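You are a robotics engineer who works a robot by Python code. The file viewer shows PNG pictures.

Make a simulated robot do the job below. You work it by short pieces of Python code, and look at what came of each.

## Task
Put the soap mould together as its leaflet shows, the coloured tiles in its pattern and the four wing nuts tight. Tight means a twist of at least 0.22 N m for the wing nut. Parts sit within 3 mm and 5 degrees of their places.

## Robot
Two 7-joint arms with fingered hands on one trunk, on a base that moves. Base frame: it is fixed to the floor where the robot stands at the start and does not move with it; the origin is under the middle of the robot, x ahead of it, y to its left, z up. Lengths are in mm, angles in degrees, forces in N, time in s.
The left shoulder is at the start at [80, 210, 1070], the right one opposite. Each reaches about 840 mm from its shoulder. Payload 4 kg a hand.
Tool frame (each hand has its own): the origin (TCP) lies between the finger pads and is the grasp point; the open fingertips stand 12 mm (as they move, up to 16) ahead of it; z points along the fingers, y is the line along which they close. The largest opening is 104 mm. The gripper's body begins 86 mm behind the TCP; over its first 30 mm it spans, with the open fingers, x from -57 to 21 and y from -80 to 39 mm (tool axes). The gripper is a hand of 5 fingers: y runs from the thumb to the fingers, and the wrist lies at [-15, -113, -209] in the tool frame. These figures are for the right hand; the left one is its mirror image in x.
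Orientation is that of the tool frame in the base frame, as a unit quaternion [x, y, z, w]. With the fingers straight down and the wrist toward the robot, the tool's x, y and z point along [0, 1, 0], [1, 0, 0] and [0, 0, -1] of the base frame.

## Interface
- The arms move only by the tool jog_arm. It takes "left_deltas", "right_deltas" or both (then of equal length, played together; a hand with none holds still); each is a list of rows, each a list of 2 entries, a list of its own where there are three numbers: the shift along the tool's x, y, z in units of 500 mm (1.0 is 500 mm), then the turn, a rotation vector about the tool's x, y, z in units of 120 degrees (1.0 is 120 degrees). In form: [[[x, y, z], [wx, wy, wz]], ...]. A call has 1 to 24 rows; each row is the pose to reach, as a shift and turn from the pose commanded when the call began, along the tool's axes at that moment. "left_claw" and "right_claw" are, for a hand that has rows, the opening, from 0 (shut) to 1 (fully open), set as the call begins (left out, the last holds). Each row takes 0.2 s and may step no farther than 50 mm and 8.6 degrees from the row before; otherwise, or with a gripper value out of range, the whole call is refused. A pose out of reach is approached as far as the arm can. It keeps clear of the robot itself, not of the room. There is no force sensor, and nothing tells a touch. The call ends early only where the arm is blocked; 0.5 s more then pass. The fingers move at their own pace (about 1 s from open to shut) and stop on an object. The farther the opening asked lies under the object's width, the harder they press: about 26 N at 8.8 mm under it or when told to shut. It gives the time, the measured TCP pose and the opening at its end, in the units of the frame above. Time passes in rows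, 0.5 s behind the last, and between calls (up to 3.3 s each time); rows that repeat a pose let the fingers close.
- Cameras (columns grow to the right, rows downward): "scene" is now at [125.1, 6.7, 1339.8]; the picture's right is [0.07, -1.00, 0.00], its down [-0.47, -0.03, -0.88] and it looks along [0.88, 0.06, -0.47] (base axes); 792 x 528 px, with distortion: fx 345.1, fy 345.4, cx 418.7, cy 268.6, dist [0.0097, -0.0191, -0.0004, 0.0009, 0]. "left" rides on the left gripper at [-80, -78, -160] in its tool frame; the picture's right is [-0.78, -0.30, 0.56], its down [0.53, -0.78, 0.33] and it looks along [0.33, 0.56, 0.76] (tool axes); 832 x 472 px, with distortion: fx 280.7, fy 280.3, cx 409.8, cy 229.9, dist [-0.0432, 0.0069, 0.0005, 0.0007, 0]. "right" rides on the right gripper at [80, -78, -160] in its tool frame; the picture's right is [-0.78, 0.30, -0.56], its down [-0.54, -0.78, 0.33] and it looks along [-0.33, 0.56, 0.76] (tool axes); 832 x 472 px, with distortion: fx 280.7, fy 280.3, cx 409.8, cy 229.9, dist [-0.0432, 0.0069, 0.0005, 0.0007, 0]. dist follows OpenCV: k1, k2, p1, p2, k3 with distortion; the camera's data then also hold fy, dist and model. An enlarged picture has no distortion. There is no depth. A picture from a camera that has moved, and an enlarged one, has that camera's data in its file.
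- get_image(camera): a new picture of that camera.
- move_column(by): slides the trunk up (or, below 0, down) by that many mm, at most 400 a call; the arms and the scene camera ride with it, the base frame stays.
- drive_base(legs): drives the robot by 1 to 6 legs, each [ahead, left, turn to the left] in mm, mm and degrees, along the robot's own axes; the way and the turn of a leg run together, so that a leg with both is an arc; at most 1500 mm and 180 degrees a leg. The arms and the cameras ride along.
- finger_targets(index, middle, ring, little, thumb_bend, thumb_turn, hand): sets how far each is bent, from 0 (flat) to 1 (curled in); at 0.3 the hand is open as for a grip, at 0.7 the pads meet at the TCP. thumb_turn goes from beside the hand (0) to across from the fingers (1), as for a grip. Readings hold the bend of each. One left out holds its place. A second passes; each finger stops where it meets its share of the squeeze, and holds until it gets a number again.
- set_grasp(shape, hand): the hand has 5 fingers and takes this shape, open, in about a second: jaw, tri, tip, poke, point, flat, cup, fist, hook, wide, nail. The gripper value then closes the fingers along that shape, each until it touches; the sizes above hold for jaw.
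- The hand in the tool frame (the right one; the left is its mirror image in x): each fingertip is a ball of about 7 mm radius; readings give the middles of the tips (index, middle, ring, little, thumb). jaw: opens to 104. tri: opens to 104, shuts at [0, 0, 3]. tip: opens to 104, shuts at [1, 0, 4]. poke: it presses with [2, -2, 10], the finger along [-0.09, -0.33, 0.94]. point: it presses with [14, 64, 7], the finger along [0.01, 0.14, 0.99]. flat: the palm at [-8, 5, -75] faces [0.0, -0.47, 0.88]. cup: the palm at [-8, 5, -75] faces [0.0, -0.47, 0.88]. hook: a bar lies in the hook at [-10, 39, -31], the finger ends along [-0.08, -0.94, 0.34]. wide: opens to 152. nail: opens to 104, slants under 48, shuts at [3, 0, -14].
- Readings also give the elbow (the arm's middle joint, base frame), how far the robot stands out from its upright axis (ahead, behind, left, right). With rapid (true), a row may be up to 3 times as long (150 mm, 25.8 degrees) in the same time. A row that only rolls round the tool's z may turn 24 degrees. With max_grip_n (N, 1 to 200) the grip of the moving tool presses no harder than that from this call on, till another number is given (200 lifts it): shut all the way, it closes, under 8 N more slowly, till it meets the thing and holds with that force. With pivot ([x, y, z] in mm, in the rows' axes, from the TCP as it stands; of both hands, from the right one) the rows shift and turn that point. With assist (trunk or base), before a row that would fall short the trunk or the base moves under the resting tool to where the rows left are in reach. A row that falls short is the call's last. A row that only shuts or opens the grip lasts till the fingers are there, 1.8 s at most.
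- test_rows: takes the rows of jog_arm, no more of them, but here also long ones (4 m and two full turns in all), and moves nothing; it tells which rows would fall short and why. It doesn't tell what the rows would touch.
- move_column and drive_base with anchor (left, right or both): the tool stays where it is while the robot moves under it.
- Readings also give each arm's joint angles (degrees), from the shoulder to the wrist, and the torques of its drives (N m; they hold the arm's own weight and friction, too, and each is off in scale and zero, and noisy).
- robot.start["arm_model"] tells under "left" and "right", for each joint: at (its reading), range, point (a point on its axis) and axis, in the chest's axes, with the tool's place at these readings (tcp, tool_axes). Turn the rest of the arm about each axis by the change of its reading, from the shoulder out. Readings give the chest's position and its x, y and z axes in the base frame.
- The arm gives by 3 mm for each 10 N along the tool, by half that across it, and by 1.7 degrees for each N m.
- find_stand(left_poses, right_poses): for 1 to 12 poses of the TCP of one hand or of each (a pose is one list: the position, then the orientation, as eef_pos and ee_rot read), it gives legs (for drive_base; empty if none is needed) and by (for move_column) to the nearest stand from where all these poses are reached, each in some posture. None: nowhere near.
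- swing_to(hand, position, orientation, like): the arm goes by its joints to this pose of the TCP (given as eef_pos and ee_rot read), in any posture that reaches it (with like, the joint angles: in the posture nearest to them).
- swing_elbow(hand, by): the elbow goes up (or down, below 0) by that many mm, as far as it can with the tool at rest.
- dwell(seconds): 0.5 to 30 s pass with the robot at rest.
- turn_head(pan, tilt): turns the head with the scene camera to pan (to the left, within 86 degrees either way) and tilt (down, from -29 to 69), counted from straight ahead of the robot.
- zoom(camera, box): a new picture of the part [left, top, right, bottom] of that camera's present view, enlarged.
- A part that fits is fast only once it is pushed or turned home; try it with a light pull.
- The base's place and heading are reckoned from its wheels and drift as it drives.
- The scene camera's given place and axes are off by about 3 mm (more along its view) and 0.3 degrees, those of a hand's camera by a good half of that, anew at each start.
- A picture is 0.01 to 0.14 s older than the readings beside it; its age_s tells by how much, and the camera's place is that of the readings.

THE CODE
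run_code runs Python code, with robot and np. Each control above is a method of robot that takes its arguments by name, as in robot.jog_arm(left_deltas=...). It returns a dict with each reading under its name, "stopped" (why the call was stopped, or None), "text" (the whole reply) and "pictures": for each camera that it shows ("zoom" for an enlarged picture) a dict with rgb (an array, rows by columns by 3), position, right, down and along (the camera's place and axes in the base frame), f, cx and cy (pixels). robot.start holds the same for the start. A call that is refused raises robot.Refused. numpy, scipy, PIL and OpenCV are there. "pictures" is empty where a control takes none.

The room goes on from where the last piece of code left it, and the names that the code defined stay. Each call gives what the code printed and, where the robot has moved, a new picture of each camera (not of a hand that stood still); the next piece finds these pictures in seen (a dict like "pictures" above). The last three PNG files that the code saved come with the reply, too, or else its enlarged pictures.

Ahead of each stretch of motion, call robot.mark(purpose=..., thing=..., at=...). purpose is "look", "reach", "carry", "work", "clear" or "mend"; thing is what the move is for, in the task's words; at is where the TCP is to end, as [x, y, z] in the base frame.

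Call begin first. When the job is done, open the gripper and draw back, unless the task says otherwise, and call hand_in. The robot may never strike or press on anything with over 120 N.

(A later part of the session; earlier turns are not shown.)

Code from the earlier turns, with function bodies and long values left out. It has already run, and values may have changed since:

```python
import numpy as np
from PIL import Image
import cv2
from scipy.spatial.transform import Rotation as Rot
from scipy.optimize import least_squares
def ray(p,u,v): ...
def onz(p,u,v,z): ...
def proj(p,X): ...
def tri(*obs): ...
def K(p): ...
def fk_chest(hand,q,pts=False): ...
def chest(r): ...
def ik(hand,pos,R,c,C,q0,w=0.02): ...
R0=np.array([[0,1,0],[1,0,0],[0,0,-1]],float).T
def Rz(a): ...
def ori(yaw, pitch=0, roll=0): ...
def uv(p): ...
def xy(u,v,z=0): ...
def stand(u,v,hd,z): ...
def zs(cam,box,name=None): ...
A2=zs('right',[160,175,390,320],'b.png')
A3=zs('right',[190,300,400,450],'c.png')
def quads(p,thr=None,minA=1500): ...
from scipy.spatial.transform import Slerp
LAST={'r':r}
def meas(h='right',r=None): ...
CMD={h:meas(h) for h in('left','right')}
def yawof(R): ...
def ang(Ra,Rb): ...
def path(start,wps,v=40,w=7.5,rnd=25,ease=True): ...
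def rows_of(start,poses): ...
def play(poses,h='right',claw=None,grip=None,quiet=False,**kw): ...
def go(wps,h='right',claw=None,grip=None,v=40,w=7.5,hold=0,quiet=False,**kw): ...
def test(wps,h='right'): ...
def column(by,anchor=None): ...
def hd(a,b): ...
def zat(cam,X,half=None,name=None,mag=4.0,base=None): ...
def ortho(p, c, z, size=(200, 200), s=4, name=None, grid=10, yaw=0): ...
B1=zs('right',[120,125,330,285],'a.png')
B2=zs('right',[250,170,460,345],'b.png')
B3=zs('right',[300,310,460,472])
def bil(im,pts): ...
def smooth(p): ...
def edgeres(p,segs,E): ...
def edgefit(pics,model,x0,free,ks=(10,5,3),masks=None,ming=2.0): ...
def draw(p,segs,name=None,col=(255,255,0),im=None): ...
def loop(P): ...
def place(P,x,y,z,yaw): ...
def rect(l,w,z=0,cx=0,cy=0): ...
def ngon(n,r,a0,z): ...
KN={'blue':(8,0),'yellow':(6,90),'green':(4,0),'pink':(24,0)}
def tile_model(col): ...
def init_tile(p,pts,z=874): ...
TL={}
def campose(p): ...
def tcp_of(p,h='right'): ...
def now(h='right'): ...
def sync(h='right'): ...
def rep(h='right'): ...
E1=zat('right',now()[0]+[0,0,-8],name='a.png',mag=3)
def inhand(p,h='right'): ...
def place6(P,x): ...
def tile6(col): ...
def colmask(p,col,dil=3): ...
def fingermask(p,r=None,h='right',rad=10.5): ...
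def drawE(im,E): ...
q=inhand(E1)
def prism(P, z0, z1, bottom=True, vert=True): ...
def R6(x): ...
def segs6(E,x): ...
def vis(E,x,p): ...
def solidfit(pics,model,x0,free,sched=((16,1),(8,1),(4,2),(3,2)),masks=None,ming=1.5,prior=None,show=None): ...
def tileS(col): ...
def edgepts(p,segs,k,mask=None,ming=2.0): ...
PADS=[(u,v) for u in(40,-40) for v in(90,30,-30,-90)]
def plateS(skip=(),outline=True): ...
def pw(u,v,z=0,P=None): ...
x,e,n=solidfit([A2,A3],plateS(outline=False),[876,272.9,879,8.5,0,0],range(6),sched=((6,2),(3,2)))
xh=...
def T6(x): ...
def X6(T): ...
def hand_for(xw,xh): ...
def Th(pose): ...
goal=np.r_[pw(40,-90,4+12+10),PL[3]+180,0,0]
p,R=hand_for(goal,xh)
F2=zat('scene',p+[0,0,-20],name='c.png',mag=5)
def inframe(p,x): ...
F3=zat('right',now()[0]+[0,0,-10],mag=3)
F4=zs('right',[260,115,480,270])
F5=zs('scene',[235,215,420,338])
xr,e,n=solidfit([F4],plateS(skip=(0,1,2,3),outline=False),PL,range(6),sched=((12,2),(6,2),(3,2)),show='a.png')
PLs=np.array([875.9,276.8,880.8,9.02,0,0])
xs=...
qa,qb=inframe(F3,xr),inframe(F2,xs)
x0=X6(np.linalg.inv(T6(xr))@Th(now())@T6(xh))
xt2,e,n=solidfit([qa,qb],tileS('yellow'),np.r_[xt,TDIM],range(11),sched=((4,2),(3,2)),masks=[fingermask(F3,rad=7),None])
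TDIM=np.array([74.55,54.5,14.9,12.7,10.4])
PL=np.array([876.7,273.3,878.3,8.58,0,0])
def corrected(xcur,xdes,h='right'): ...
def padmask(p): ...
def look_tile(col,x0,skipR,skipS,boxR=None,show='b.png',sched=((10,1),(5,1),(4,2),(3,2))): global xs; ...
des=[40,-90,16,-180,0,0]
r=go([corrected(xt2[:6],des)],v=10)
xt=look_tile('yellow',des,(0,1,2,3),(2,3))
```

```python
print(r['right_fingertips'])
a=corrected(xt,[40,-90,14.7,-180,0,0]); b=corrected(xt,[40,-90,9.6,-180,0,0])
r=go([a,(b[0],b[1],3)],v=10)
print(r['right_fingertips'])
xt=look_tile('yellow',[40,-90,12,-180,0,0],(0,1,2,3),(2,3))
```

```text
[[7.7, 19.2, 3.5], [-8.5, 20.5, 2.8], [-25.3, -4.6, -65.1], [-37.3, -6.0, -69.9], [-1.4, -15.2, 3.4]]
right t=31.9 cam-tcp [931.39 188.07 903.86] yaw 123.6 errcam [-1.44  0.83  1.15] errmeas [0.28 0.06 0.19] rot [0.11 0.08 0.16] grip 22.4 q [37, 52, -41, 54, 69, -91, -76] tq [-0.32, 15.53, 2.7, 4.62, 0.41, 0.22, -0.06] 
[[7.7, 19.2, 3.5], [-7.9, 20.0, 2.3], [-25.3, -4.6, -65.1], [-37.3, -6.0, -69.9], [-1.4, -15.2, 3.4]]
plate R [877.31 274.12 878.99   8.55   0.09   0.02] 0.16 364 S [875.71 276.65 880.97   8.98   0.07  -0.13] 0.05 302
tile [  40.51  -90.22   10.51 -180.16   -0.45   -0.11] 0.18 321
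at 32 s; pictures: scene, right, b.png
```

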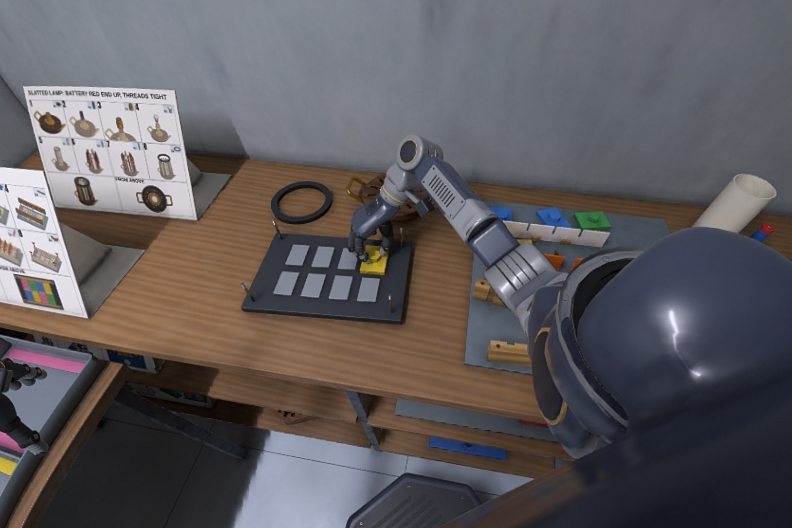

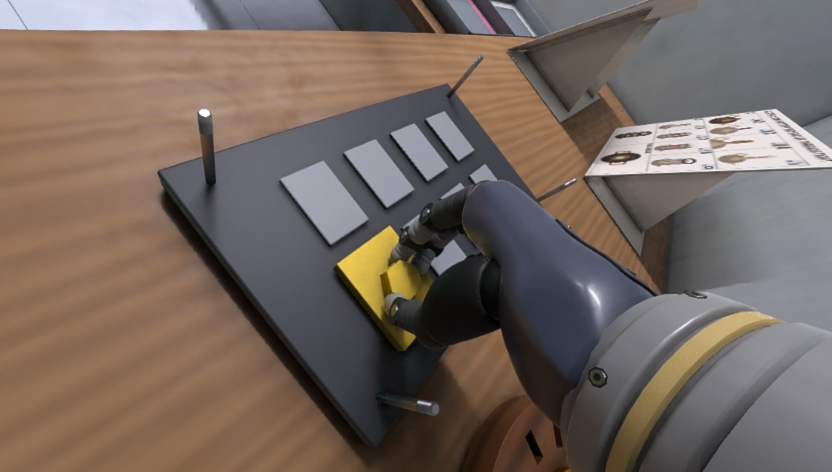

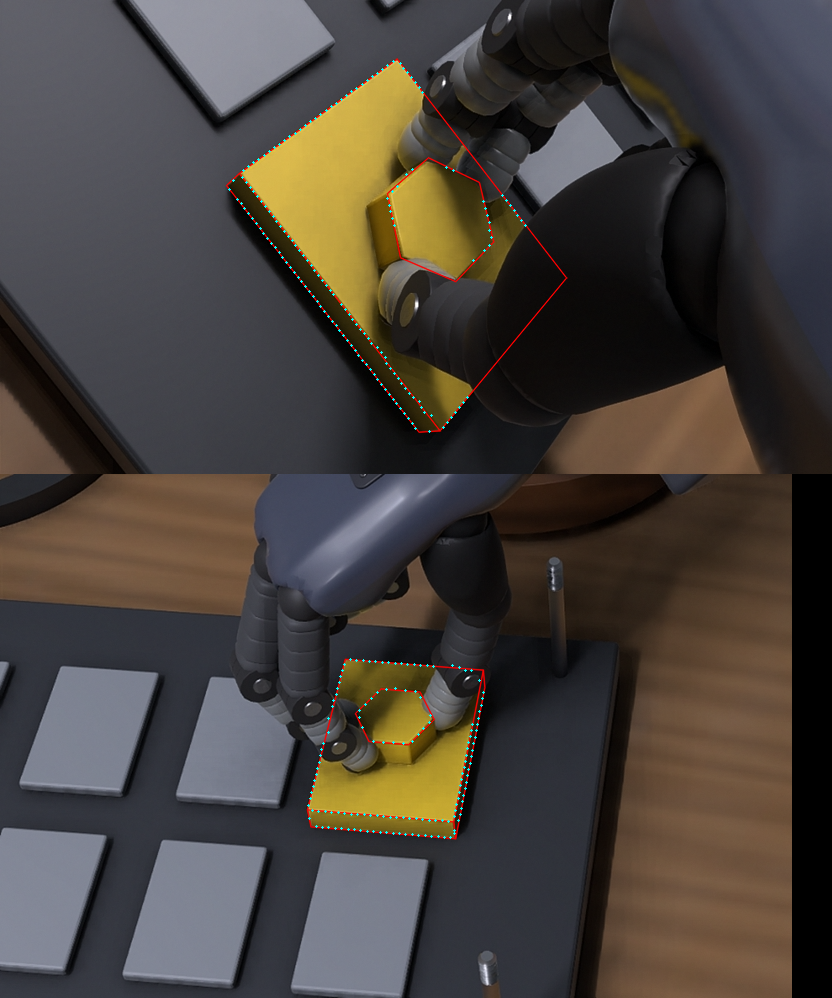

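```python
robot.mark(purpose='work',thing='yellow tile',at=[931,188,902])
r=go([(CMD['right'][0]+[0,0,-3],None)],v=3)
xt=look_tile('yellow',[40,-90,10,-180,0,0],(0,1,2,3),(2,3))
```

```text
right t=32.3 cam-tcp [931.68 188.17 903.55] yaw 123.6 errcam [-1.14  0.93  3.84] errmeas [0.48 0.16 2.89] rot [ 0.15 -0.04  0.19] grip 22.5 q [37, 52, -41, 53, 69, -91, -76] tq [-0.08, 13.68, 1.65, 3.35, -0.14, 0.35, -0.14] 
plate R [877.43 274.18 878.91   8.55   0.09  -0.  ] 0.15 366 S [875.63 276.62 880.96   8.98   0.07  -0.14] 0.04 301
tile [  40.5   -90.11   10.22 -180.15   -0.09   -0.05] 0.2 326
at 32 s; pictures: scene, b.png
```

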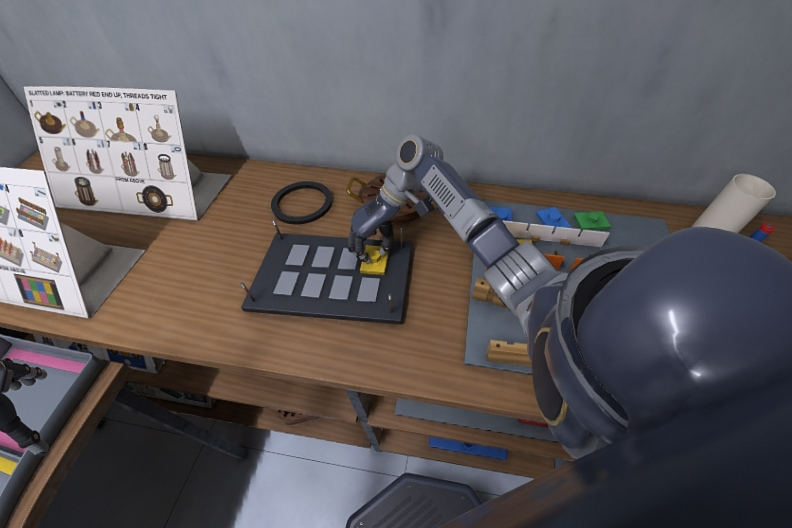

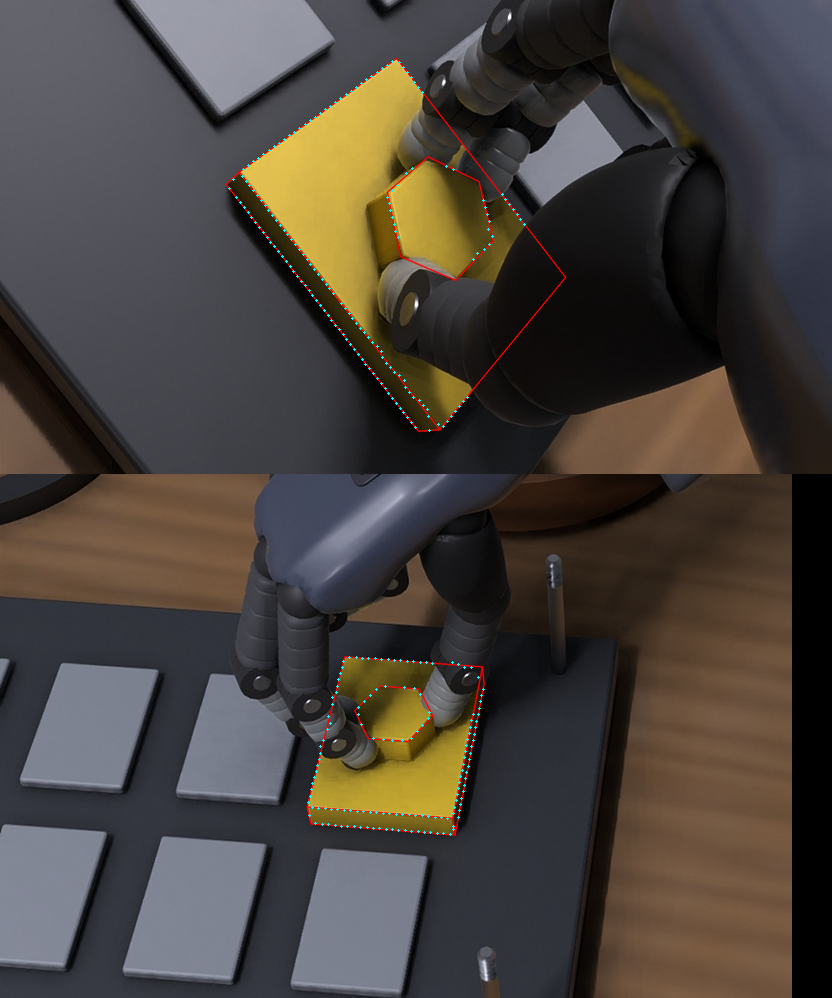

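```python
ZT=879.3
TM={}
for n,p in [('blue1',B1),('blue2',B1),('green1',B2),('yellow1',B1),('pink1',B2)]:
    x=TL[n]; o=np.array(p['position']); c=o+(x[:3]-o)*(ZT-2-o[2])/(x[2]-o[2])
    xx,e,k=solidfit([p],tileS(n[:-1]),[*c,x[3],0,0],[0,1,2,3],sched=((6,1),(4,2),(3,2))); TM[n]=xx; print(n,xx,e)
for n,p,px,yw in [('green2',B3,None,None),('pink2',B3,None,None)]: pass
Image.fromarray(B3['rgb']).save('c.png')
OPEN={'yellow':.37,'blue':.385,'green':.33,'pink':.41}
def release(claw,up=2.0):
    return play([(CMD['right'][0]+[0,0,up],CMD['right'][1])]*2,claw=claw,quiet=True)
def hover_tile(name,yaw,first=[],show='a.png'):
    col=name[:-1]; x=TM[name]; p=np.array([x[0],x[1],ZT+14.5+22]); R=ori(yaw)
    robot.mark(purpose='reach',thing=col+' tile',at=[round(x[0]),round(x[1]),894])
    c,Rc=CMD['right']; sl=Slerp([0,1],Rot.from_matrix([Rc,R]))
    go(first+[(c+[0,0,25],Rc,25),(np.r_[c[:2]+.06*(p-c)[:2],978],sl(.08).as_matrix()),(np.r_[p[:2]+.08*(c-p)[:2],968],sl(.95).as_matrix()),(p+[0,0,15],R),(p,R,25)],v=48,w=8.3,claw=OPEN[col])
    return see_tile(name,show)
def see_tile(name,show='a.png'):
    col=name[:-1]; x=TM[name]
    P=zat('right',x[:3],mag=3); m=fingermask(P,rad=7.5)
    x,e,n=solidfit([P],tileS(col),x,[0,1,2,3],sched=((20,1),(10,1),(5,1),(4,2),(3,2)),masks=[m],prior=[.05,.05,.3,.05,1,1],show=show)
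    TM[name]=x; print(name,x,e,n); return x
robot.mark(purpose='clear',thing='yellow tile',at=[931,188,975])
release(.385,2.5)
x=hover_tile('blue2',TM['blue2'][3]-67.5)
```

```text
blue1 [1153.47  -67.41  858.87    6.11    0.      0.  ] 0.52
blue2 [1179.81 -204.98  865.54   31.72    0.      0.  ] 0.13
green1 [1202.8  -304.5   861.65  108.67    0.      0.  ] 0.07
yellow1 [1050.82 -123.    876.43  103.      0.      0.  ] 0.13
pink1 [1095.27 -444.1   854.69   86.43    0.      0.  ] 0.16
right t=38.9 cam-tcp [1178.46 -205.61  916.49] yaw -35.8 errcam [-1.35 -0.63  0.69] errmeas [-1.51 -0.02 -1.1 ] rot [0.18 0.25 0.03] grip 39.0 q [63, 48, -27, 58, -6, -76, 45] tq [-0.51, 16.66, 1.4, 6.15, -0.69, 0.41, 0.06] 
blue2 [1178.45 -212.17  864.05   31.46    0.      0.  ] 0.16 152
at 39 s; pictures: scene, right, c.png, a.png
```

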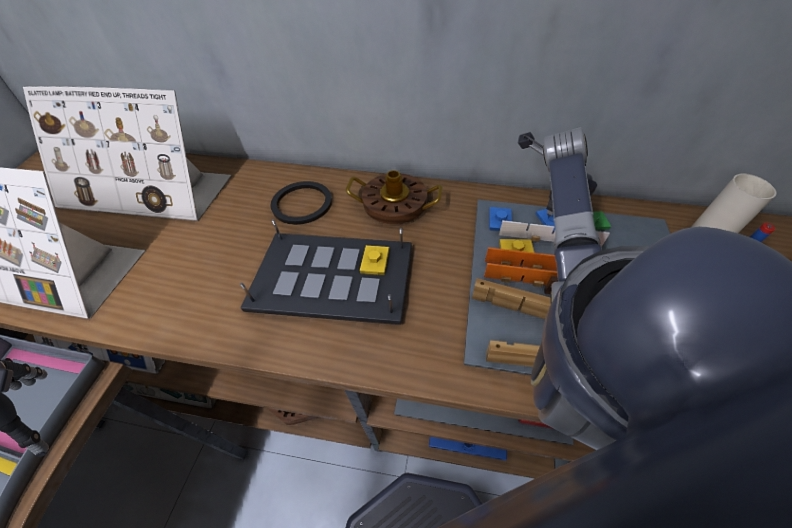

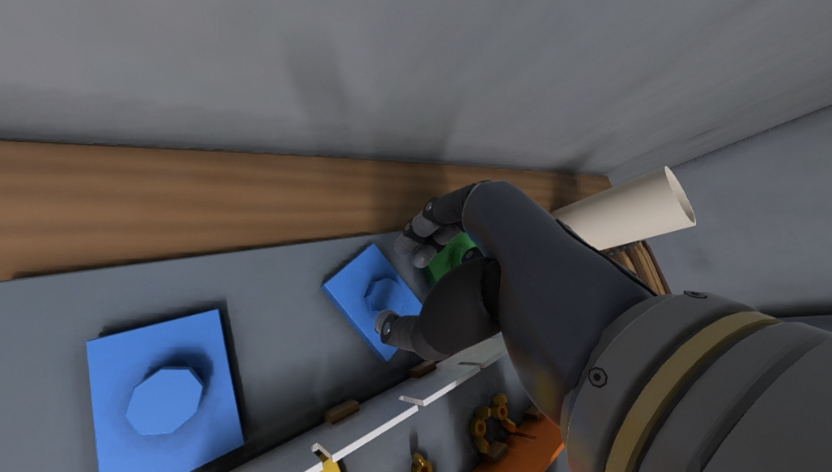

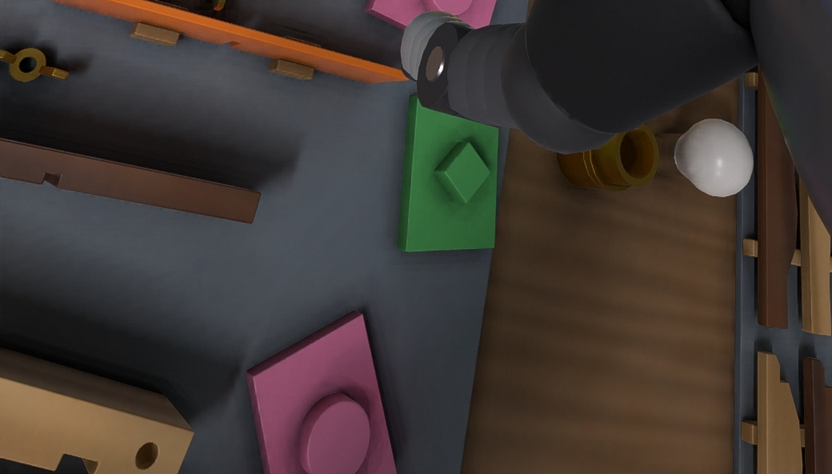

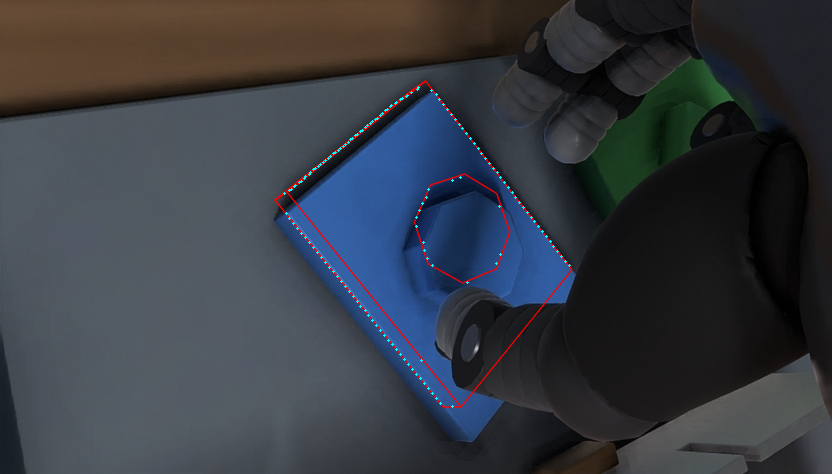

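```python
HUE={'yellow':(1,.55,-1.55),'blue':(-1,-.15,1.15),'green':(-.6,1,-.4),'pink':(.9,-1.2,.3),'orange':(1.2,-.3,-.9),'wood':(1,0,-1)}
def chroma(p,col):
    im=cv2.GaussianBlur(p['rgb'].astype(np.float32),(0,0),1.0); w=np.array(HUE[col],np.float32); w/=np.linalg.norm(w)
    c=(im@w)/(im.mean(2)+25)
    q=dict(p); q['sm']=(c*150)[...,None]; return q
def solidfit(pics,model,x0,free,sched=((16,1),(8,1),(4,2),(3,2)),masks=None,ming=1.5,prior=None,show=None,col=None):
    x=np.array(x0,float); free=list(free); masks=masks or [None]*len(pics); xi=x.copy()
    cps=[chroma(p,col) if col else p for p in pics]
    for k,mode in sched:
        E=model(x); Es=[]
        for p,cp,m in zip(pics,cps,masks):
            v=vis(E,x,p); sg=segs6(E,x)
            outer=np.array([len(e)<5 for e in E])
            i1=np.where((v==1)&outer)[0]; i2=np.where((v==2)|((v==1)&~outer))[0]
            e=edgepts(cp if k>3 else p,sg[i1],k,m,ming); e[:,0]=i1[e[:,0].astype(int)]
            if mode==2 and len(i2):
                e2=edgepts(p,sg[i2],k,m,ming); e2[:,0]=i2[e2[:,0].astype(int)]; e=np.vstack([e,e2])
            Es.append(e)
        def f(y):
            z=x.copy();z[free]=y; s=segs6(model(z) if len(z)>6 else E,z)
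            return np.concatenate([edgeres(p,s,e) for p,e in zip(pics,Es)]+[(1e-2 if prior is None else np.array(prior)[free])*(y-xi[free])])
        fs=max(.7,k/4); npri=len(free)
        def g(y):
            r_=f(y); d=r_[:-npri]; return np.r_[np.sign(d)*fs*np.sqrt(np.log1p((d/fs)**2)),r_[-npri:]]
        s=least_squares(g,x[free]); x[free]=s.x
    if show:
        ims=[]
        for p,e in zip(pics,Es):
            E=model(x); ims.append(drawE(draw(p,segs6(E,x)[vis(E,x,p)>0],None,(255,0,0)),e))
        w=max(i.shape[1] for i in ims); Image.fromarray(np.vstack([np.pad(i,((0,0),(0,w-i.shape[1]),(0,0))) for i in ims])).save(show)
    return x,round(float(np.median(abs(s.fun))),2),len(s.fun)
def tileS(col):
    n,a0=KN[col]
    def m(x):
        L,W,r_,h,T=x[6:11] if len(x)>6 else TDIM
        return prism(rect(L,W),-T,0)+[e+(1,) for e in prism(ngon(n,r_,a0,0),0,h,bottom=False,vert=False)]
    return m
def vis(E,x,p):
    o=R6(x).T@(np.array(p['position'])-x[:3]); out=[]
    for e in E:
        a,b,n1,n2=e[:4]; d=o-(a+b)/2; d=d/np.linalg.norm(d); out.append(int(d@n1>0.02)+int(d@n2>0.02))
    return np.array(out)
for n,p in [('blue1',B1),('blue2',B1),('green1',B2),('yellow1',B1),('pink1',B2)]:
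    x=TL[n]; o=np.array(p['position']); c=o+(x[:3]-o)*(ZT-2-o[2])/(x[2]-o[2])
    xx,e,k=solidfit([p],tileS(n[:-1]),[*c,x[3],0,0],[0,1,3],sched=((6,1),(4,2),(3,2)),col=n[:-1]); TM[n]=xx; print(n,xx,e)
for n,pts in [('green2',[(495,247),(408,251),(417,97)]),('pink2',[(361,312),(253,376),(270,474)])]:
    X=[onz(B3,*v,877.3) for v in pts]; d=(X[2]-X[1]);d/=np.linalg.norm(d); c=(X[0]+X[1])/2+d*37.25
    xx,e,k=solidfit([B3],tileS(n[:-1]),[*c,hd(X[1],X[2])[0]%180,0,0],[0,1,3],sched=((6,1),(4,2),(3,2)),col=n[:-1]); TM[n]=xx; print(n,xx,e)
def see_tile(name,show='a.png'):
    col=name[:-1]; x=TM[name].copy(); x[2]=ZT-.7
    P=zat('right',x[:3],mag=3); m=fingermask(P,rad=7.5)
    x,e,n=solidfit([P],tileS(col),x,[0,1,3],sched=((24,1),(12,1),(6,1)),masks=[m],col=col)
    x,e,n=solidfit([P],tileS(col),x,[0,1,2,3],sched=((6,1),(4,2),(3,2)),masks=[m],prior=[.05,.05,.5,.05,1,1],show=show,col=col)
    TM[name]=x; print(name,x,e,n); return x
x=see_tile('blue2')
```

```text
blue1 [1144.03  -75.52  877.3     6.33    0.      0.  ] 0.19
blue2 [1172.51 -205.34  877.3    31.63    0.      0.  ] 0.1
green1 [1192.55 -300.76  877.3   108.66    0.      0.  ] 0.08
yellow1 [1050.66 -123.23  877.3   103.      0.      0.  ] 0.16
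pink1 [1087.05 -430.98  877.3    86.5     0.      0.  ] 0.2
green2 [ 998.79 -468.73  877.3    13.45    0.      0.  ] 0.11
pink2 [ 880.7  -435.48  877.3    34.84    0.      0.  ] 0.18
blue2 [1171.4  -206.57  877.35   31.55    0.      0.  ] 0.31 203
at 39 s; pictures: a.png
```

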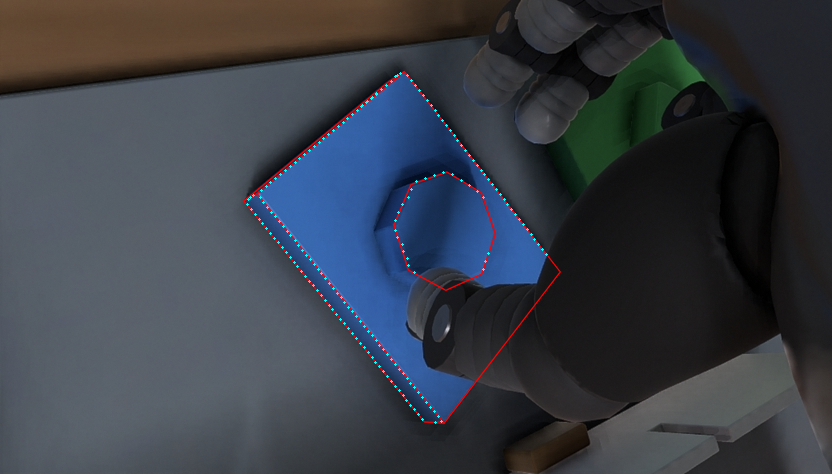

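```python
def rel_target(p_cam_frame):
    return CMD['right'][0]+(np.array(p_cam_frame)-now()[0])
def grab_tile(name,yaw,dz=15.0,grip=20):
    x=TM[name]; p=rel_target([x[0],x[1],x[2]+dz]); R=ori(yaw)
    go([(p+[0,0,14],R,12),(p,R,8)])
    P=zat('right',x[:3],mag=3)
    xx,e,n=solidfit([P],tileS(name[:-1]),x,[0,1,2,3],sched=((12,1),(6,1),(4,2),(3,2)),masks=[fingermask(P,rad=7.5)],prior=[.05,.05,.5,.05,1,1],col=name[:-1])
    xh=X6(np.linalg.inv(Th(now()))@T6(xx)); print('before closing, in hand',xh,e)
    if abs(xh[0])>3 or abs(xh[1])>3 or abs(xh[2]+dz)>1.5: raise RuntimeError('off')
    r=play([CMD['right']],claw=0,grip=grip); print(r['right_fingertips'])
    return xh
def in_hand(col,x0,show=None):
    P=zat('right',now()[0]+[0,0,-10],mag=3); q=inhand(P); m=fingermask(P,rad=7.5)
    x,e,n=solidfit([q],tileS(col),x0,[0,1,3],sched=((24,1),(12,1)),masks=[m],col=col)
    x,e,n=solidfit([q],tileS(col),x,range(6),sched=((12,1),(6,1),(4,2),(3,2)),masks=[m],prior=[.05,.05,.5,.05,.2,.2],show=show,col=col)
    print('in hand',x,e,n); return x
OFFP=np.array([1.5,-.7,-.5])
def carry_tile(col,pad,xh,flip,gap=8):
    u,v=PADS[pad]; xh=xh.copy(); xh[4:]=0
    p,R=hand_for(np.r_[pw(u,v,4+gap+10.3),PL[3]+flip,0,0],xh); p=p+OFFP
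    c,Rc=CMD['right']; y0=yawof(Rc); y1=yawof(R); print('yaw',y0,'->',y1)
    robot.mark(purpose='carry',thing=col+' tile',at=[round(p[0]),round(p[1]),904])
    f=lambda s,z:(np.r_[c[:2]+s*(p-c)[:2],z],ori(y0+(y1-y0)*s))
    go([(c+[0,0,12],Rc,12),(c+[0,0,55],Rc,35),f(.08,982),f(.5,995),(f(.93,985)[0],R),(p+[0,0,30],R),(p,R,25)],v=48,w=8.3)
def look_tile(col,pad,xh,skipR,skipS,show='b.png'):
    global xs
    xh=in_hand(col,xh)
    F3=zat('right',now()[0]+[0,0,-10],mag=3)
    base=robot.get_image(camera='right')['pictures']['right']
    pts=proj(base,[pw(u+a,v+b,4) for i,(u,v) in enumerate(PADS) if i not in skipR for a in(-32,32) for b in(-22,22)])
    lo=np.clip(pts.min(0)-6,0,[832,472]);hi=np.clip(pts.max(0)+6,0,[832,472])
    F4=zs('right',[*lo,*hi]); F5=zs('scene',[235,215,420,338]); 
    xr,e1,n1=solidfit([F4],plateS(skip=skipR,outline=False),PL,range(6),sched=((12,2),(6,2),(3,2)),masks=[fingermask(F4,rad=9)],prior=[.01,.01,.01,.01,3,3],show='a.png')
    xs,e2,n2=solidfit([F5],plateS(skip=skipS,outline=False),xs,range(6),sched=((6,2),(4,2),(3,2)),prior=[.01,.01,.01,.01,3,3])
    x0=X6(np.linalg.inv(T6(xr))@Th(now())@T6(xh))
    F2=zat('scene',xs[:3]+R6(xs)@np.array(x0[:3]),mag=6)
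    xt,e,n=solidfit([inframe(F3,xr),inframe(F2,xs)],tileS(col),x0,range(6),sched=((6,1),(4,2),(3,2)),masks=[fingermask(F3,rad=7),None],show=show,col=col)
    print('plate R',xr,e1,n1,'S',xs,e2,n2); print('hand only',x0); print('tile',xt,e,n)
    return xt,xh
xh=grab_tile('blue2',TM['blue2'][3]-67.5)
carry_tile('blue',2,xh,180)
xt,xh=look_tile('blue',2,xh,(0,1,2,3),(1,2,3))
```

```text
right t=40.1 cam-tcp [1171.63 -207.93  893.77] yaw -35.7 errcam [-1.12 -1.99  2.11] errmeas [-1.95 -1.26  0.64] rot [0.09 0.22 0.29] grip 39.0 q [64, 45, -27, 58, -7, -73, 46] tq [-0.21, 14.61, 1.16, 6.08, -0.61, 0.42, 0.07] 
before closing, in hand [ -1.08   0.46 -15.44  67.32  -0.19  -0.14] 0.36
right t=41.0 cam-tcp [1171.88 -207.91  893.66] yaw -35.7 errcam [-0.87 -1.97  2.  ] errmeas [-1.65 -1.26  0.54] rot [0.1  0.18 0.27] grip 21.4 q [64, 45, -27, 58, -7, -73, 46] tq [-0.48, 14.62, 1.12, 5.04, -0.35, 0.16, -0.04] 
[[9.2, 13.2, 5.0], [-8.4, 12.7, 4.0], [-25.1, -7.0, -55.5], [-36.5, -7.8, -62.4], [0.3, -26.9, 3.1]]
yaw -35.950730728901625 -> 121.25876744503161
right t=47.5 cam-tcp [920.13 251.37 917.09] yaw 121.3 errcam [-1.94  1.3   1.55] errmeas [-0.96  1.54  0.26] rot [ 0.17  0.28 -0.  ] grip 10.5 q [30, 54, -42, 52, 68, -84, -70] tq [-0.16, 16.01, 2.97, 5.13, 0.61, 0.21, 0.03] 
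in hand [ -0.82   5.41 -20.13  85.5    9.42   2.75] 0.31 135
plate R [876.64 272.66 879.63   8.67   0.04   0.1 ] 0.1 335 S [875.76 276.62 880.82   8.99   0.07  -0.13] 0.05 256
hand only [  34.98  -30.36   17.43 -161.93    9.21    2.66]
tile [  34.85  -31.14   19.54 -162.02   10.68    2.9 ] 0.51 191
at 48 s; pictures: scene, right, a.png, b.png
```

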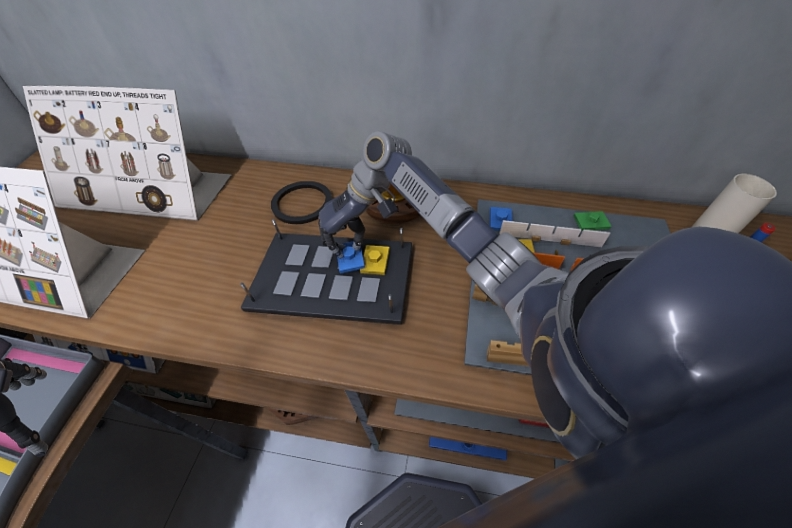

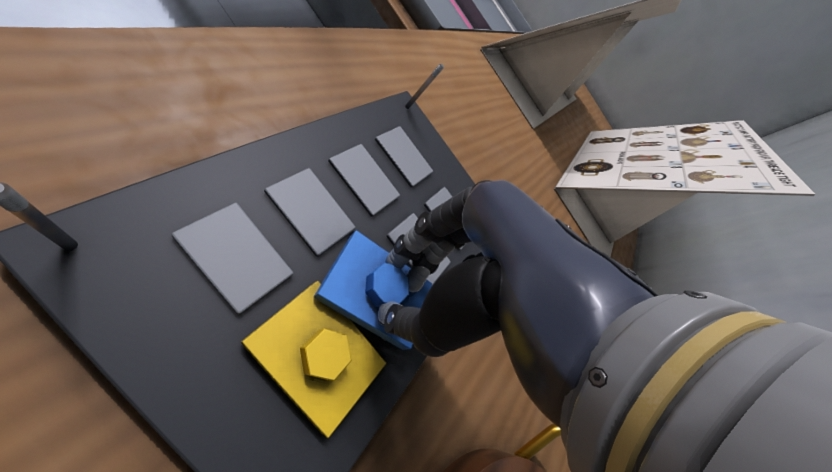

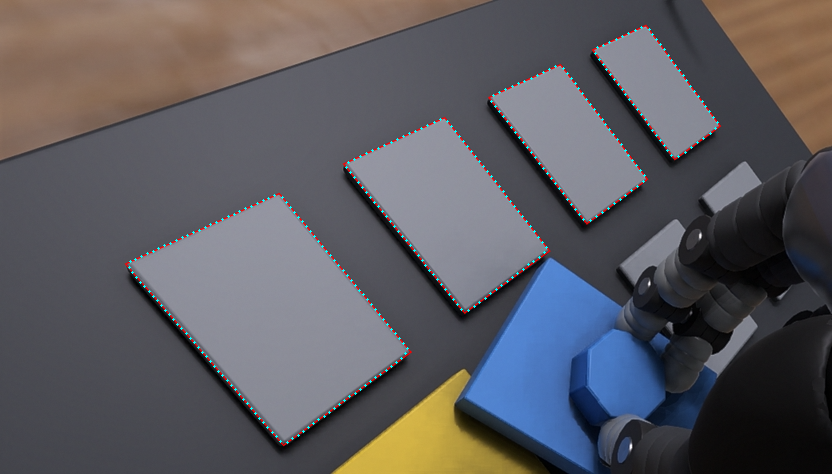

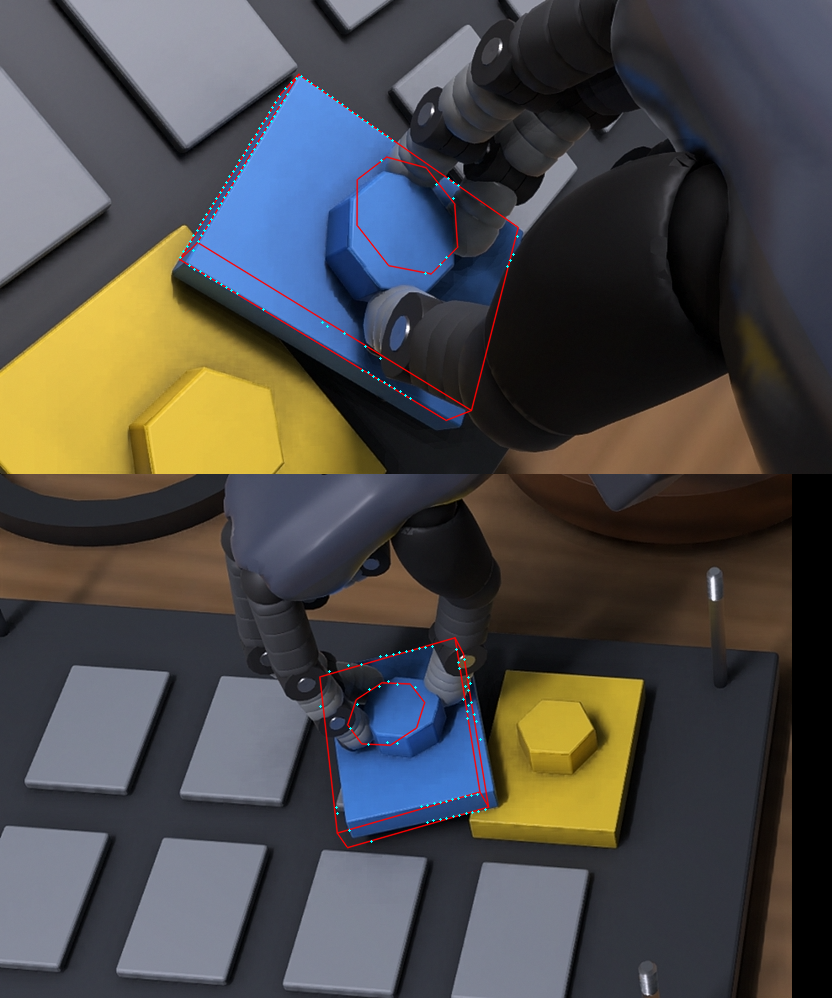

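```python
print(r['right_fingertips'],LAST['r']['right_fingertips'])
def ptfit(obs,x0,free=range(6),prior=1e-2):
    x0=np.array(x0,float);free=list(free)
    def f(y):
        x=x0.copy();x[free]=y
        return np.concatenate([(proj(p,place6(np.array([X]),x))[0]-[u,v]) for p,X,u,v in obs]+[prior*(y-x0[free])])
    s=least_squares(f,x0[free]); x=x0.copy();x[free]=s.x; return x,np.abs(s.fun).max()
def views(skipR,skipS,at):
    global xs
    F3=zat('right',now()[0]+[0,0,-10],mag=3)
    base=robot.get_image(camera='right')['pictures']['right']
    pts=proj(base,[pw(u+a,v+b,4) for i,(u,v) in enumerate(PADS) if i not in skipR for a in(-32,32) for b in(-22,22)])
    lo=np.clip(pts.min(0)-6,0,[832,472]);hi=np.clip(pts.max(0)+6,0,[832,472])
    F4=zs('right',[*lo,*hi]); F5=zs('scene',[235,215,420,338]); 
    xr,e1,n1=solidfit([F4],plateS(skip=skipR,outline=False),PL,range(6),sched=((12,2),(6,2),(3,2)),masks=[fingermask(F4,rad=9)],prior=[.01,.01,.01,.01,3,3])
    xs,e2,n2=solidfit([F5],plateS(skip=skipS,outline=False),xs,range(6),sched=((6,2),(4,2),(3,2)),prior=[.01,.01,.01,.01,3,3])
    F2=zat('scene',xs[:3]+R6(xs)@np.array(at[:3],float),mag=6)
    print('plate R',xr,e1,n1,'S',xs,e2,n2)
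    return inframe(F3,xr),inframe(F2,xs),fingermask(F3,rad=7),xr
qa,qb,m,xr=views((0,1,2,3),(1,2,3),[34.98,-30.36,17.43])
a,b=37.25,27.25
x0,e=ptfit([(qa,[a,-b,0],300,75),(qa,[a,b,0],178,262),(qa,[-a,b,0],462,418),(qb,[a,-b,0],346,821-474),(qb,[a,b,0],497,794-474)],[38,-35,22,-160,0,0]); print(x0,e)
xt,e,n=solidfit([qa,qb],tileS('blue'),x0,range(6),sched=((4,2),(3,2),(3,2)),masks=[m,None],show='b.png',col='blue'); print(xt,e,n)
print('in hand',X6(np.linalg.inv(Th(now()))@T6(xr)@T6(xt)))
```

```text
[[7.7, 19.2, 3.5], [-7.9, 20.0, 2.3], [-25.3, -4.6, -65.1], [-37.3, -6.0, -69.9], [-1.4, -15.2, 3.4]] [[9.7, 12.9, 6.5], [-9.4, 6.3, 3.4], [-25.1, -4.4, -65.2], [-36.8, -4.9, -70.3], [-0.3, -22.2, 2.7]]
plate R [876.64 272.66 879.62   8.67   0.04   0.11] 0.09 335 S [875.77 276.62 880.82   8.99   0.08  -0.13] 0.05 256
[  34.95  -34.68   22.37 -160.58   -0.54    4.22] 4.115568121445449
[  35.81  -34.94   21.59 -161.47    2.99    1.88] 0.24 366
in hand [ -5.36   6.41 -15.95  85.95   3.2    1.97]
at 48 s; pictures: b.png
```

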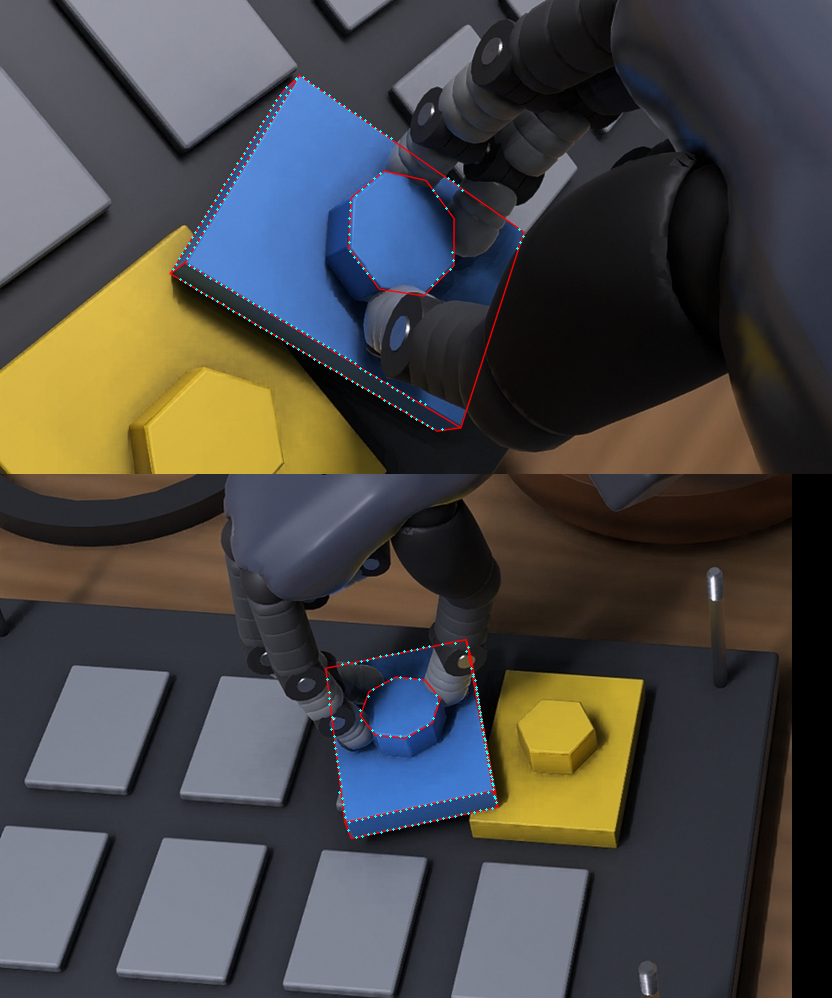

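```python
def fit_tile(col,x0,skipR,skipS,show='b.png'):
    qa,qb,m,xr=views(skipR,skipS,x0)
    x,e,n=solidfit([qa,qb],tileS(col),x0,[0,1,2,3],sched=((14,1),(8,1)),masks=[m,None],col=col)
    xt,e,n=solidfit([qa,qb],tileS(col),x,range(6),sched=((8,1),(4,2),(3,2),(3,2)),masks=[m,None],show=show,col=col,prior=[.01,.01,.01,.01,.3,.3])
    print('tile',xt,e,n,'| in hand',X6(np.linalg.inv(Th(now()))@T6(xr)@T6(xt))); return xt
des=[40,-30,16.5,-180,0,0]
r=go([corrected(xt,[40,-30,22.5,-180,0,0]),corrected(xt,des)],v=8,w=6); print(r['right_fingertips'])
xt=fit_tile('blue',des,(0,1,2,3),(1,2,3))
```

```text
right t=48.9 cam-tcp [927.91 254.18 911.05] yaw 103.0 errcam [0.17 1.15 0.69] errmeas [-0.25  0.27  0.24] rot [0.38 0.06 0.28] grip 10.4 q [34, 48, -40, 61, 62, -76, -53] tq [-0.13, 15.02, 2.87, 5.94, 0.59, 0.38, 0.0] 
[[8.2, 13.2, 5.6], [-8.7, 4.6, 3.4], [-25.1, -4.4, -65.2], [-36.8, -4.9, -70.3], [0.6, -22.7, 3.2]]
plate R [877.91 273.27 879.63   8.66   0.24  -0.06] 0.12 282 S [875.72 276.69 880.92   8.98   0.08  -0.13] 0.04 256
tile [  39.65  -27.73   15.56 -184.45    8.64    3.03] 0.46 222 | in hand [ -1.84   6.55 -16.05  81.37  11.62   5.21]
at 49 s; pictures: scene, right, b.png
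```

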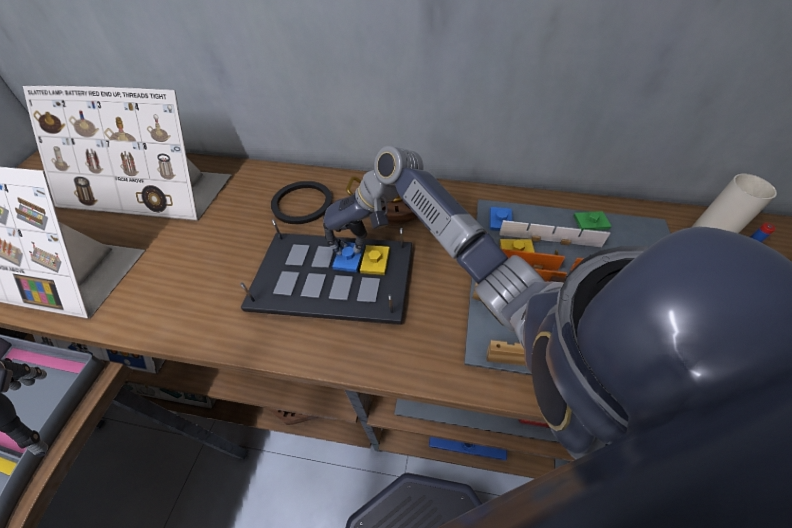

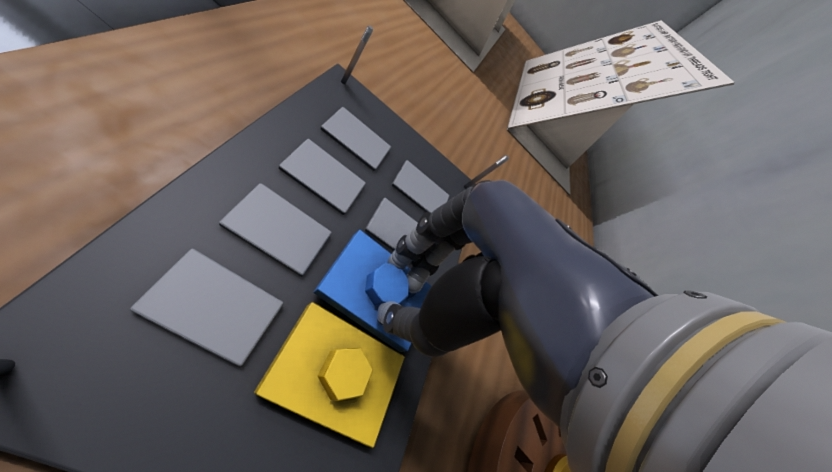

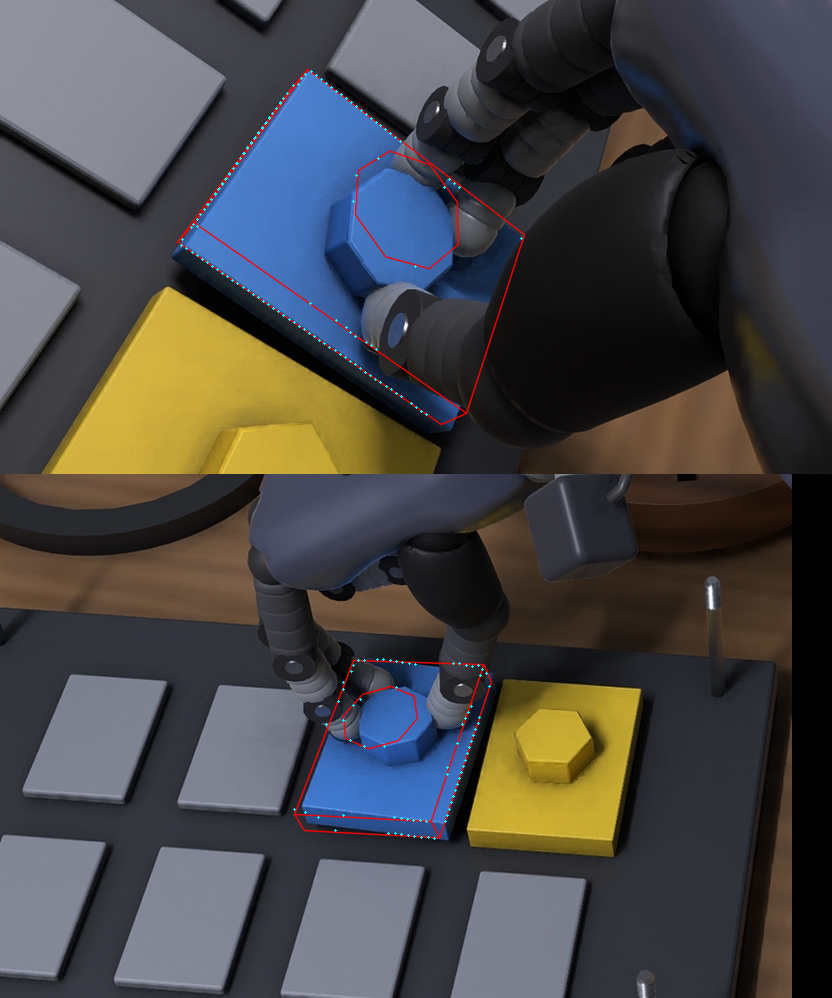

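```python
def omaps(p):
    if 'om' in p: return p['om']
    im=cv2.GaussianBlur(np.sqrt(p['rgb'].astype(np.float32)+8)*16,(0,0),1.2)
    gx=cv2.Sobel(im,cv2.CV_32F,1,0,ksize=3)/8; gy=cv2.Sobel(im,cv2.CV_32F,0,1,ksize=3)/8
    Jxx=(gx*gx).sum(2);Jyy=(gy*gy).sum(2);Jxy=(gx*gy).sum(2)
    th=.5*np.arctan2(2*Jxy,Jxx-Jyy); mag=np.sqrt(np.sqrt((Jxx-Jyy)**2+4*Jxy**2))
    H,W=mag.shape; j,i=np.meshgrid(np.arange(W,dtype=np.float32),np.arange(H,dtype=np.float32))
    a=cv2.remap(mag,j+np.cos(th),i+np.sin(th),cv2.INTER_LINEAR);b=cv2.remap(mag,j-np.cos(th),i-np.sin(th),cv2.INTER_LINEAR)
    e=((mag>=a)&(mag>=b))*np.clip((mag-1.0)/4,0,1)
    out={}
    base=[(e*np.exp(-(((th-k*np.pi/12+np.pi/2)%np.pi-np.pi/2)/.2)**2)).astype(np.float32) for k in range(12)]
    for s in(4,2,1): out[s]=np.stack([cv2.GaussianBlur(m,(0,0),s)*s*2.5 for m in base])
    p['om']=out; return out
def search(pics,E,x0,sig,masks=None,N=500,iters=(4,4,4,4,2,2,2,2,1,1),seed=0,pw_=0.01,nstart=3):
    x0=np.array(x0,float)[:6]; sig=np.array(sig,float); masks=masks or [None]*len(pics); D=[]
    for p,m in zip(pics,masks):
        v=vis(E,x0,p); P=[];Q=[]; sg=segs6(E,x0)
        for e,vv,s in zip(E,v,sg):
            if vv==0 or min((s-p['position'])@p['along'])<20: continue
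            l=np.linalg.norm(np.diff(proj(p,s),axis=0)); n=int(np.clip(l/12,1,25))
            for t in (np.arange(n)+.5)/n: P.append(e[0]+t*(e[1]-e[0])); Q.append(P[-1]+(e[1]-e[0])/np.linalg.norm(e[1]-e[0]))
        D.append((p,m,np.array(P),np.array(Q),omaps(p)))
    tot=sum(len(d[2]) for d in D)
    def score(X,s):
        Rm=Rot.from_euler('xyz',X[:,[4,5,3]],degrees=True).as_matrix(); sc=np.zeros(len(X))
        for p,m,P,Q,om in D:
            a=proj(p,(np.einsum('nij,kj->nki',Rm,P)+X[:,None,:3]).reshape(-1,3)); b=proj(p,(np.einsum('nij,kj->nki',Rm,Q)+X[:,None,:3]).reshape(-1,3))
            k=np.round((np.arctan2(b[:,1]-a[:,1],b[:,0]-a[:,0])+np.pi/2)/(np.pi/12)).astype(int)%12
            H,W=om[s].shape[1:]; u=np.round(a[:,0]).astype(int);v=np.round(a[:,1]).astype(int); ok=(u>=0)&(u<W)&(v>=0)&(v<H); u=np.clip(u,0,W-1);v=np.clip(v,0,H-1)
            if m is not None: ok&=m[v,u]>0
            sc+=(np.minimum(om[s][k,v,u],.8)*ok).reshape(len(X),-1).sum(1)
        return sc/tot-pw_*(((X-x0)/np.maximum(sig,1e-6))**2).sum(1)*.2
    best=None
    for st in range(nstart):
        rng=np.random.default_rng(seed+st); mu=x0.copy(); C=np.diag(sig**2+1e-12)
        for it,s in enumerate(iters):
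            X=rng.multivariate_normal(mu,C,N*(4 if it==0 else 1)); X[0]=mu; sc=score(X,s); el=X[np.argsort(-sc)[:N//16]]
            mu=el[:10].mean(0); C=np.cov(el.T)*1.2+np.diag((sig*.03)**2+1e-12)
        sc=score(el[:1],1)[0]
        if best is None or sc>best[0]: best=(sc,el[0])
    return best[1],round(best[0],2)
def robustfit(pics,model,x0,sig,masks=None,show=None,prior=None,**kw):
    x,sc=search(pics,model(np.array(x0,float)),x0,sig,masks,**kw)
    free=[i for i in range(6) if sig[i]>0]
    x,e,n=solidfit(pics,model,x,free,sched=((3,2),(3,2),(2.5,2)),masks=masks,show=show,prior=prior or [.05,.05,.05,.05,.2,.2])
    return x,(sc,e,n)
def fit_tile(col,x0,skipR,skipS,show='b.png',sig=(2.5,2.5,2,6,2.5,2.5)):
    qa,qb,m,xr=views(skipR,skipS,x0)
    xt,e=robustfit([qa,qb],tileS(col),x0,sig,[m,None],show)
    print('tile',xt,e,'| in hand',X6(np.linalg.inv(Th(now()))@T6(xr)@T6(xt))); return xt
import time;t0=time.time()
xt=fit_tile('blue',des,(0,1,2,3),(1,2,3));print(time.time()-t0)
```

```text
plate R [877.91 273.26 879.63   8.66   0.23  -0.05] 0.12 282 S [875.71 276.69 880.93   8.98   0.07  -0.13] 0.05 256
tile [  40.09  -31.18   15.45 -183.24   -0.18   -0.07] (np.float64(0.53), 0.16, 358) | in hand [ -5.32   6.37 -15.95  82.41   2.84   2.05]
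12.15211534500122
at 49 s; pictures: b.png
```

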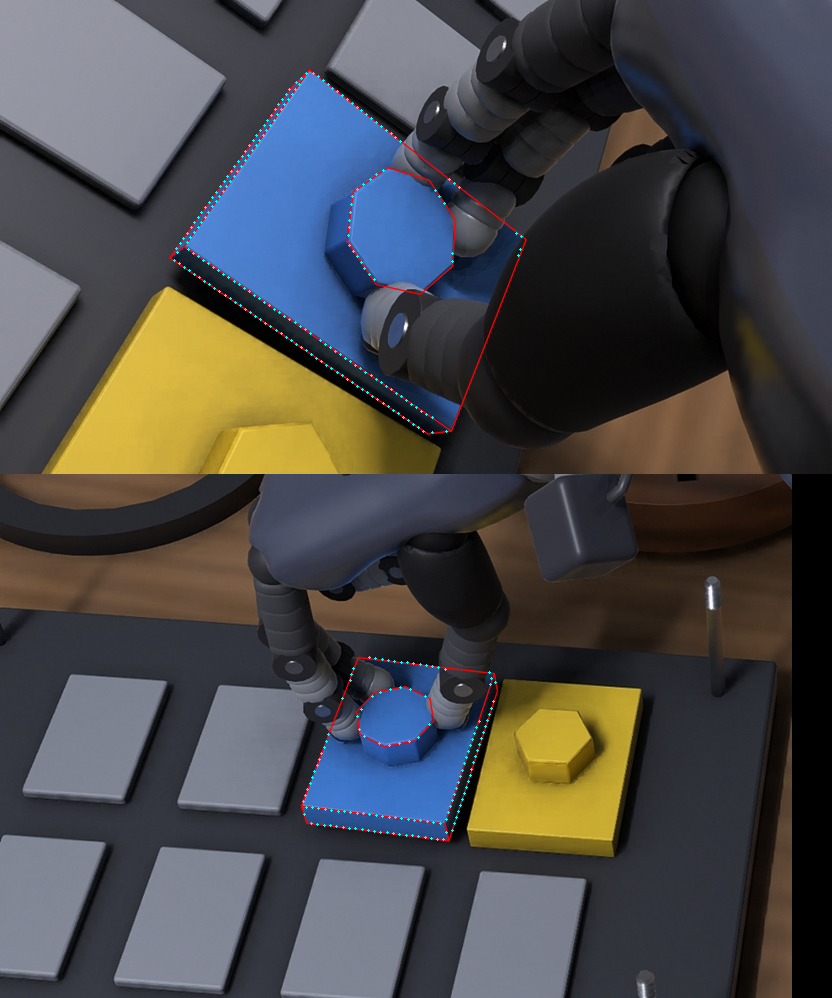

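```python
def insert_tile(xt,pad,flip=-180,z=8.0):
    u,v=PADS[pad]
    a=corrected(xt,[u,v,min(xt[2],15.5),flip,0,0]); b=corrected(xt,[u,v,z,flip,0,0])
    r=go([a,(b[0],b[1],3.5)],v=8); print(r['right_fingertips'])
insert_tile(xt,2)
xt=fit_tile('blue',[40,-30,11,-180,0,0],(0,1,2,3),(1,2,3),sig=(1.5,1.5,2,3,2,2))
```

```text
right t=50.2 cam-tcp [927.46 255.61 904.38] yaw 105.7 errcam [0.28 1.   1.48] errmeas [0.32 2.09 1.4 ] rot [-0.22  0.03 -0.23] grip 9.9 q [32, 49, -40, 58, 63, -76, -56] tq [-1.02, 13.18, 1.55, 5.2, 0.51, -0.55, -0.09] 
[[15.3, 10.9, 5.1], [-8.7, 4.6, 3.4], [-25.1, -4.4, -65.2], [-36.8, -4.9, -70.3], [-0.2, -23.3, 3.0]]
plate R [877.71 272.43 878.69   8.6   -0.02  -0.02] 0.12 286 S [875.77 276.69 880.85   8.99   0.07  -0.12] 0.04 256
tile [  40.09  -30.     10.04 -179.25    0.16   -0.01] (np.float64(0.53), 0.14, 358) | in hand [ -5.8    6.82 -15.57  83.62   2.7    2.01]
at 50 s; pictures: scene, right, b.png
```

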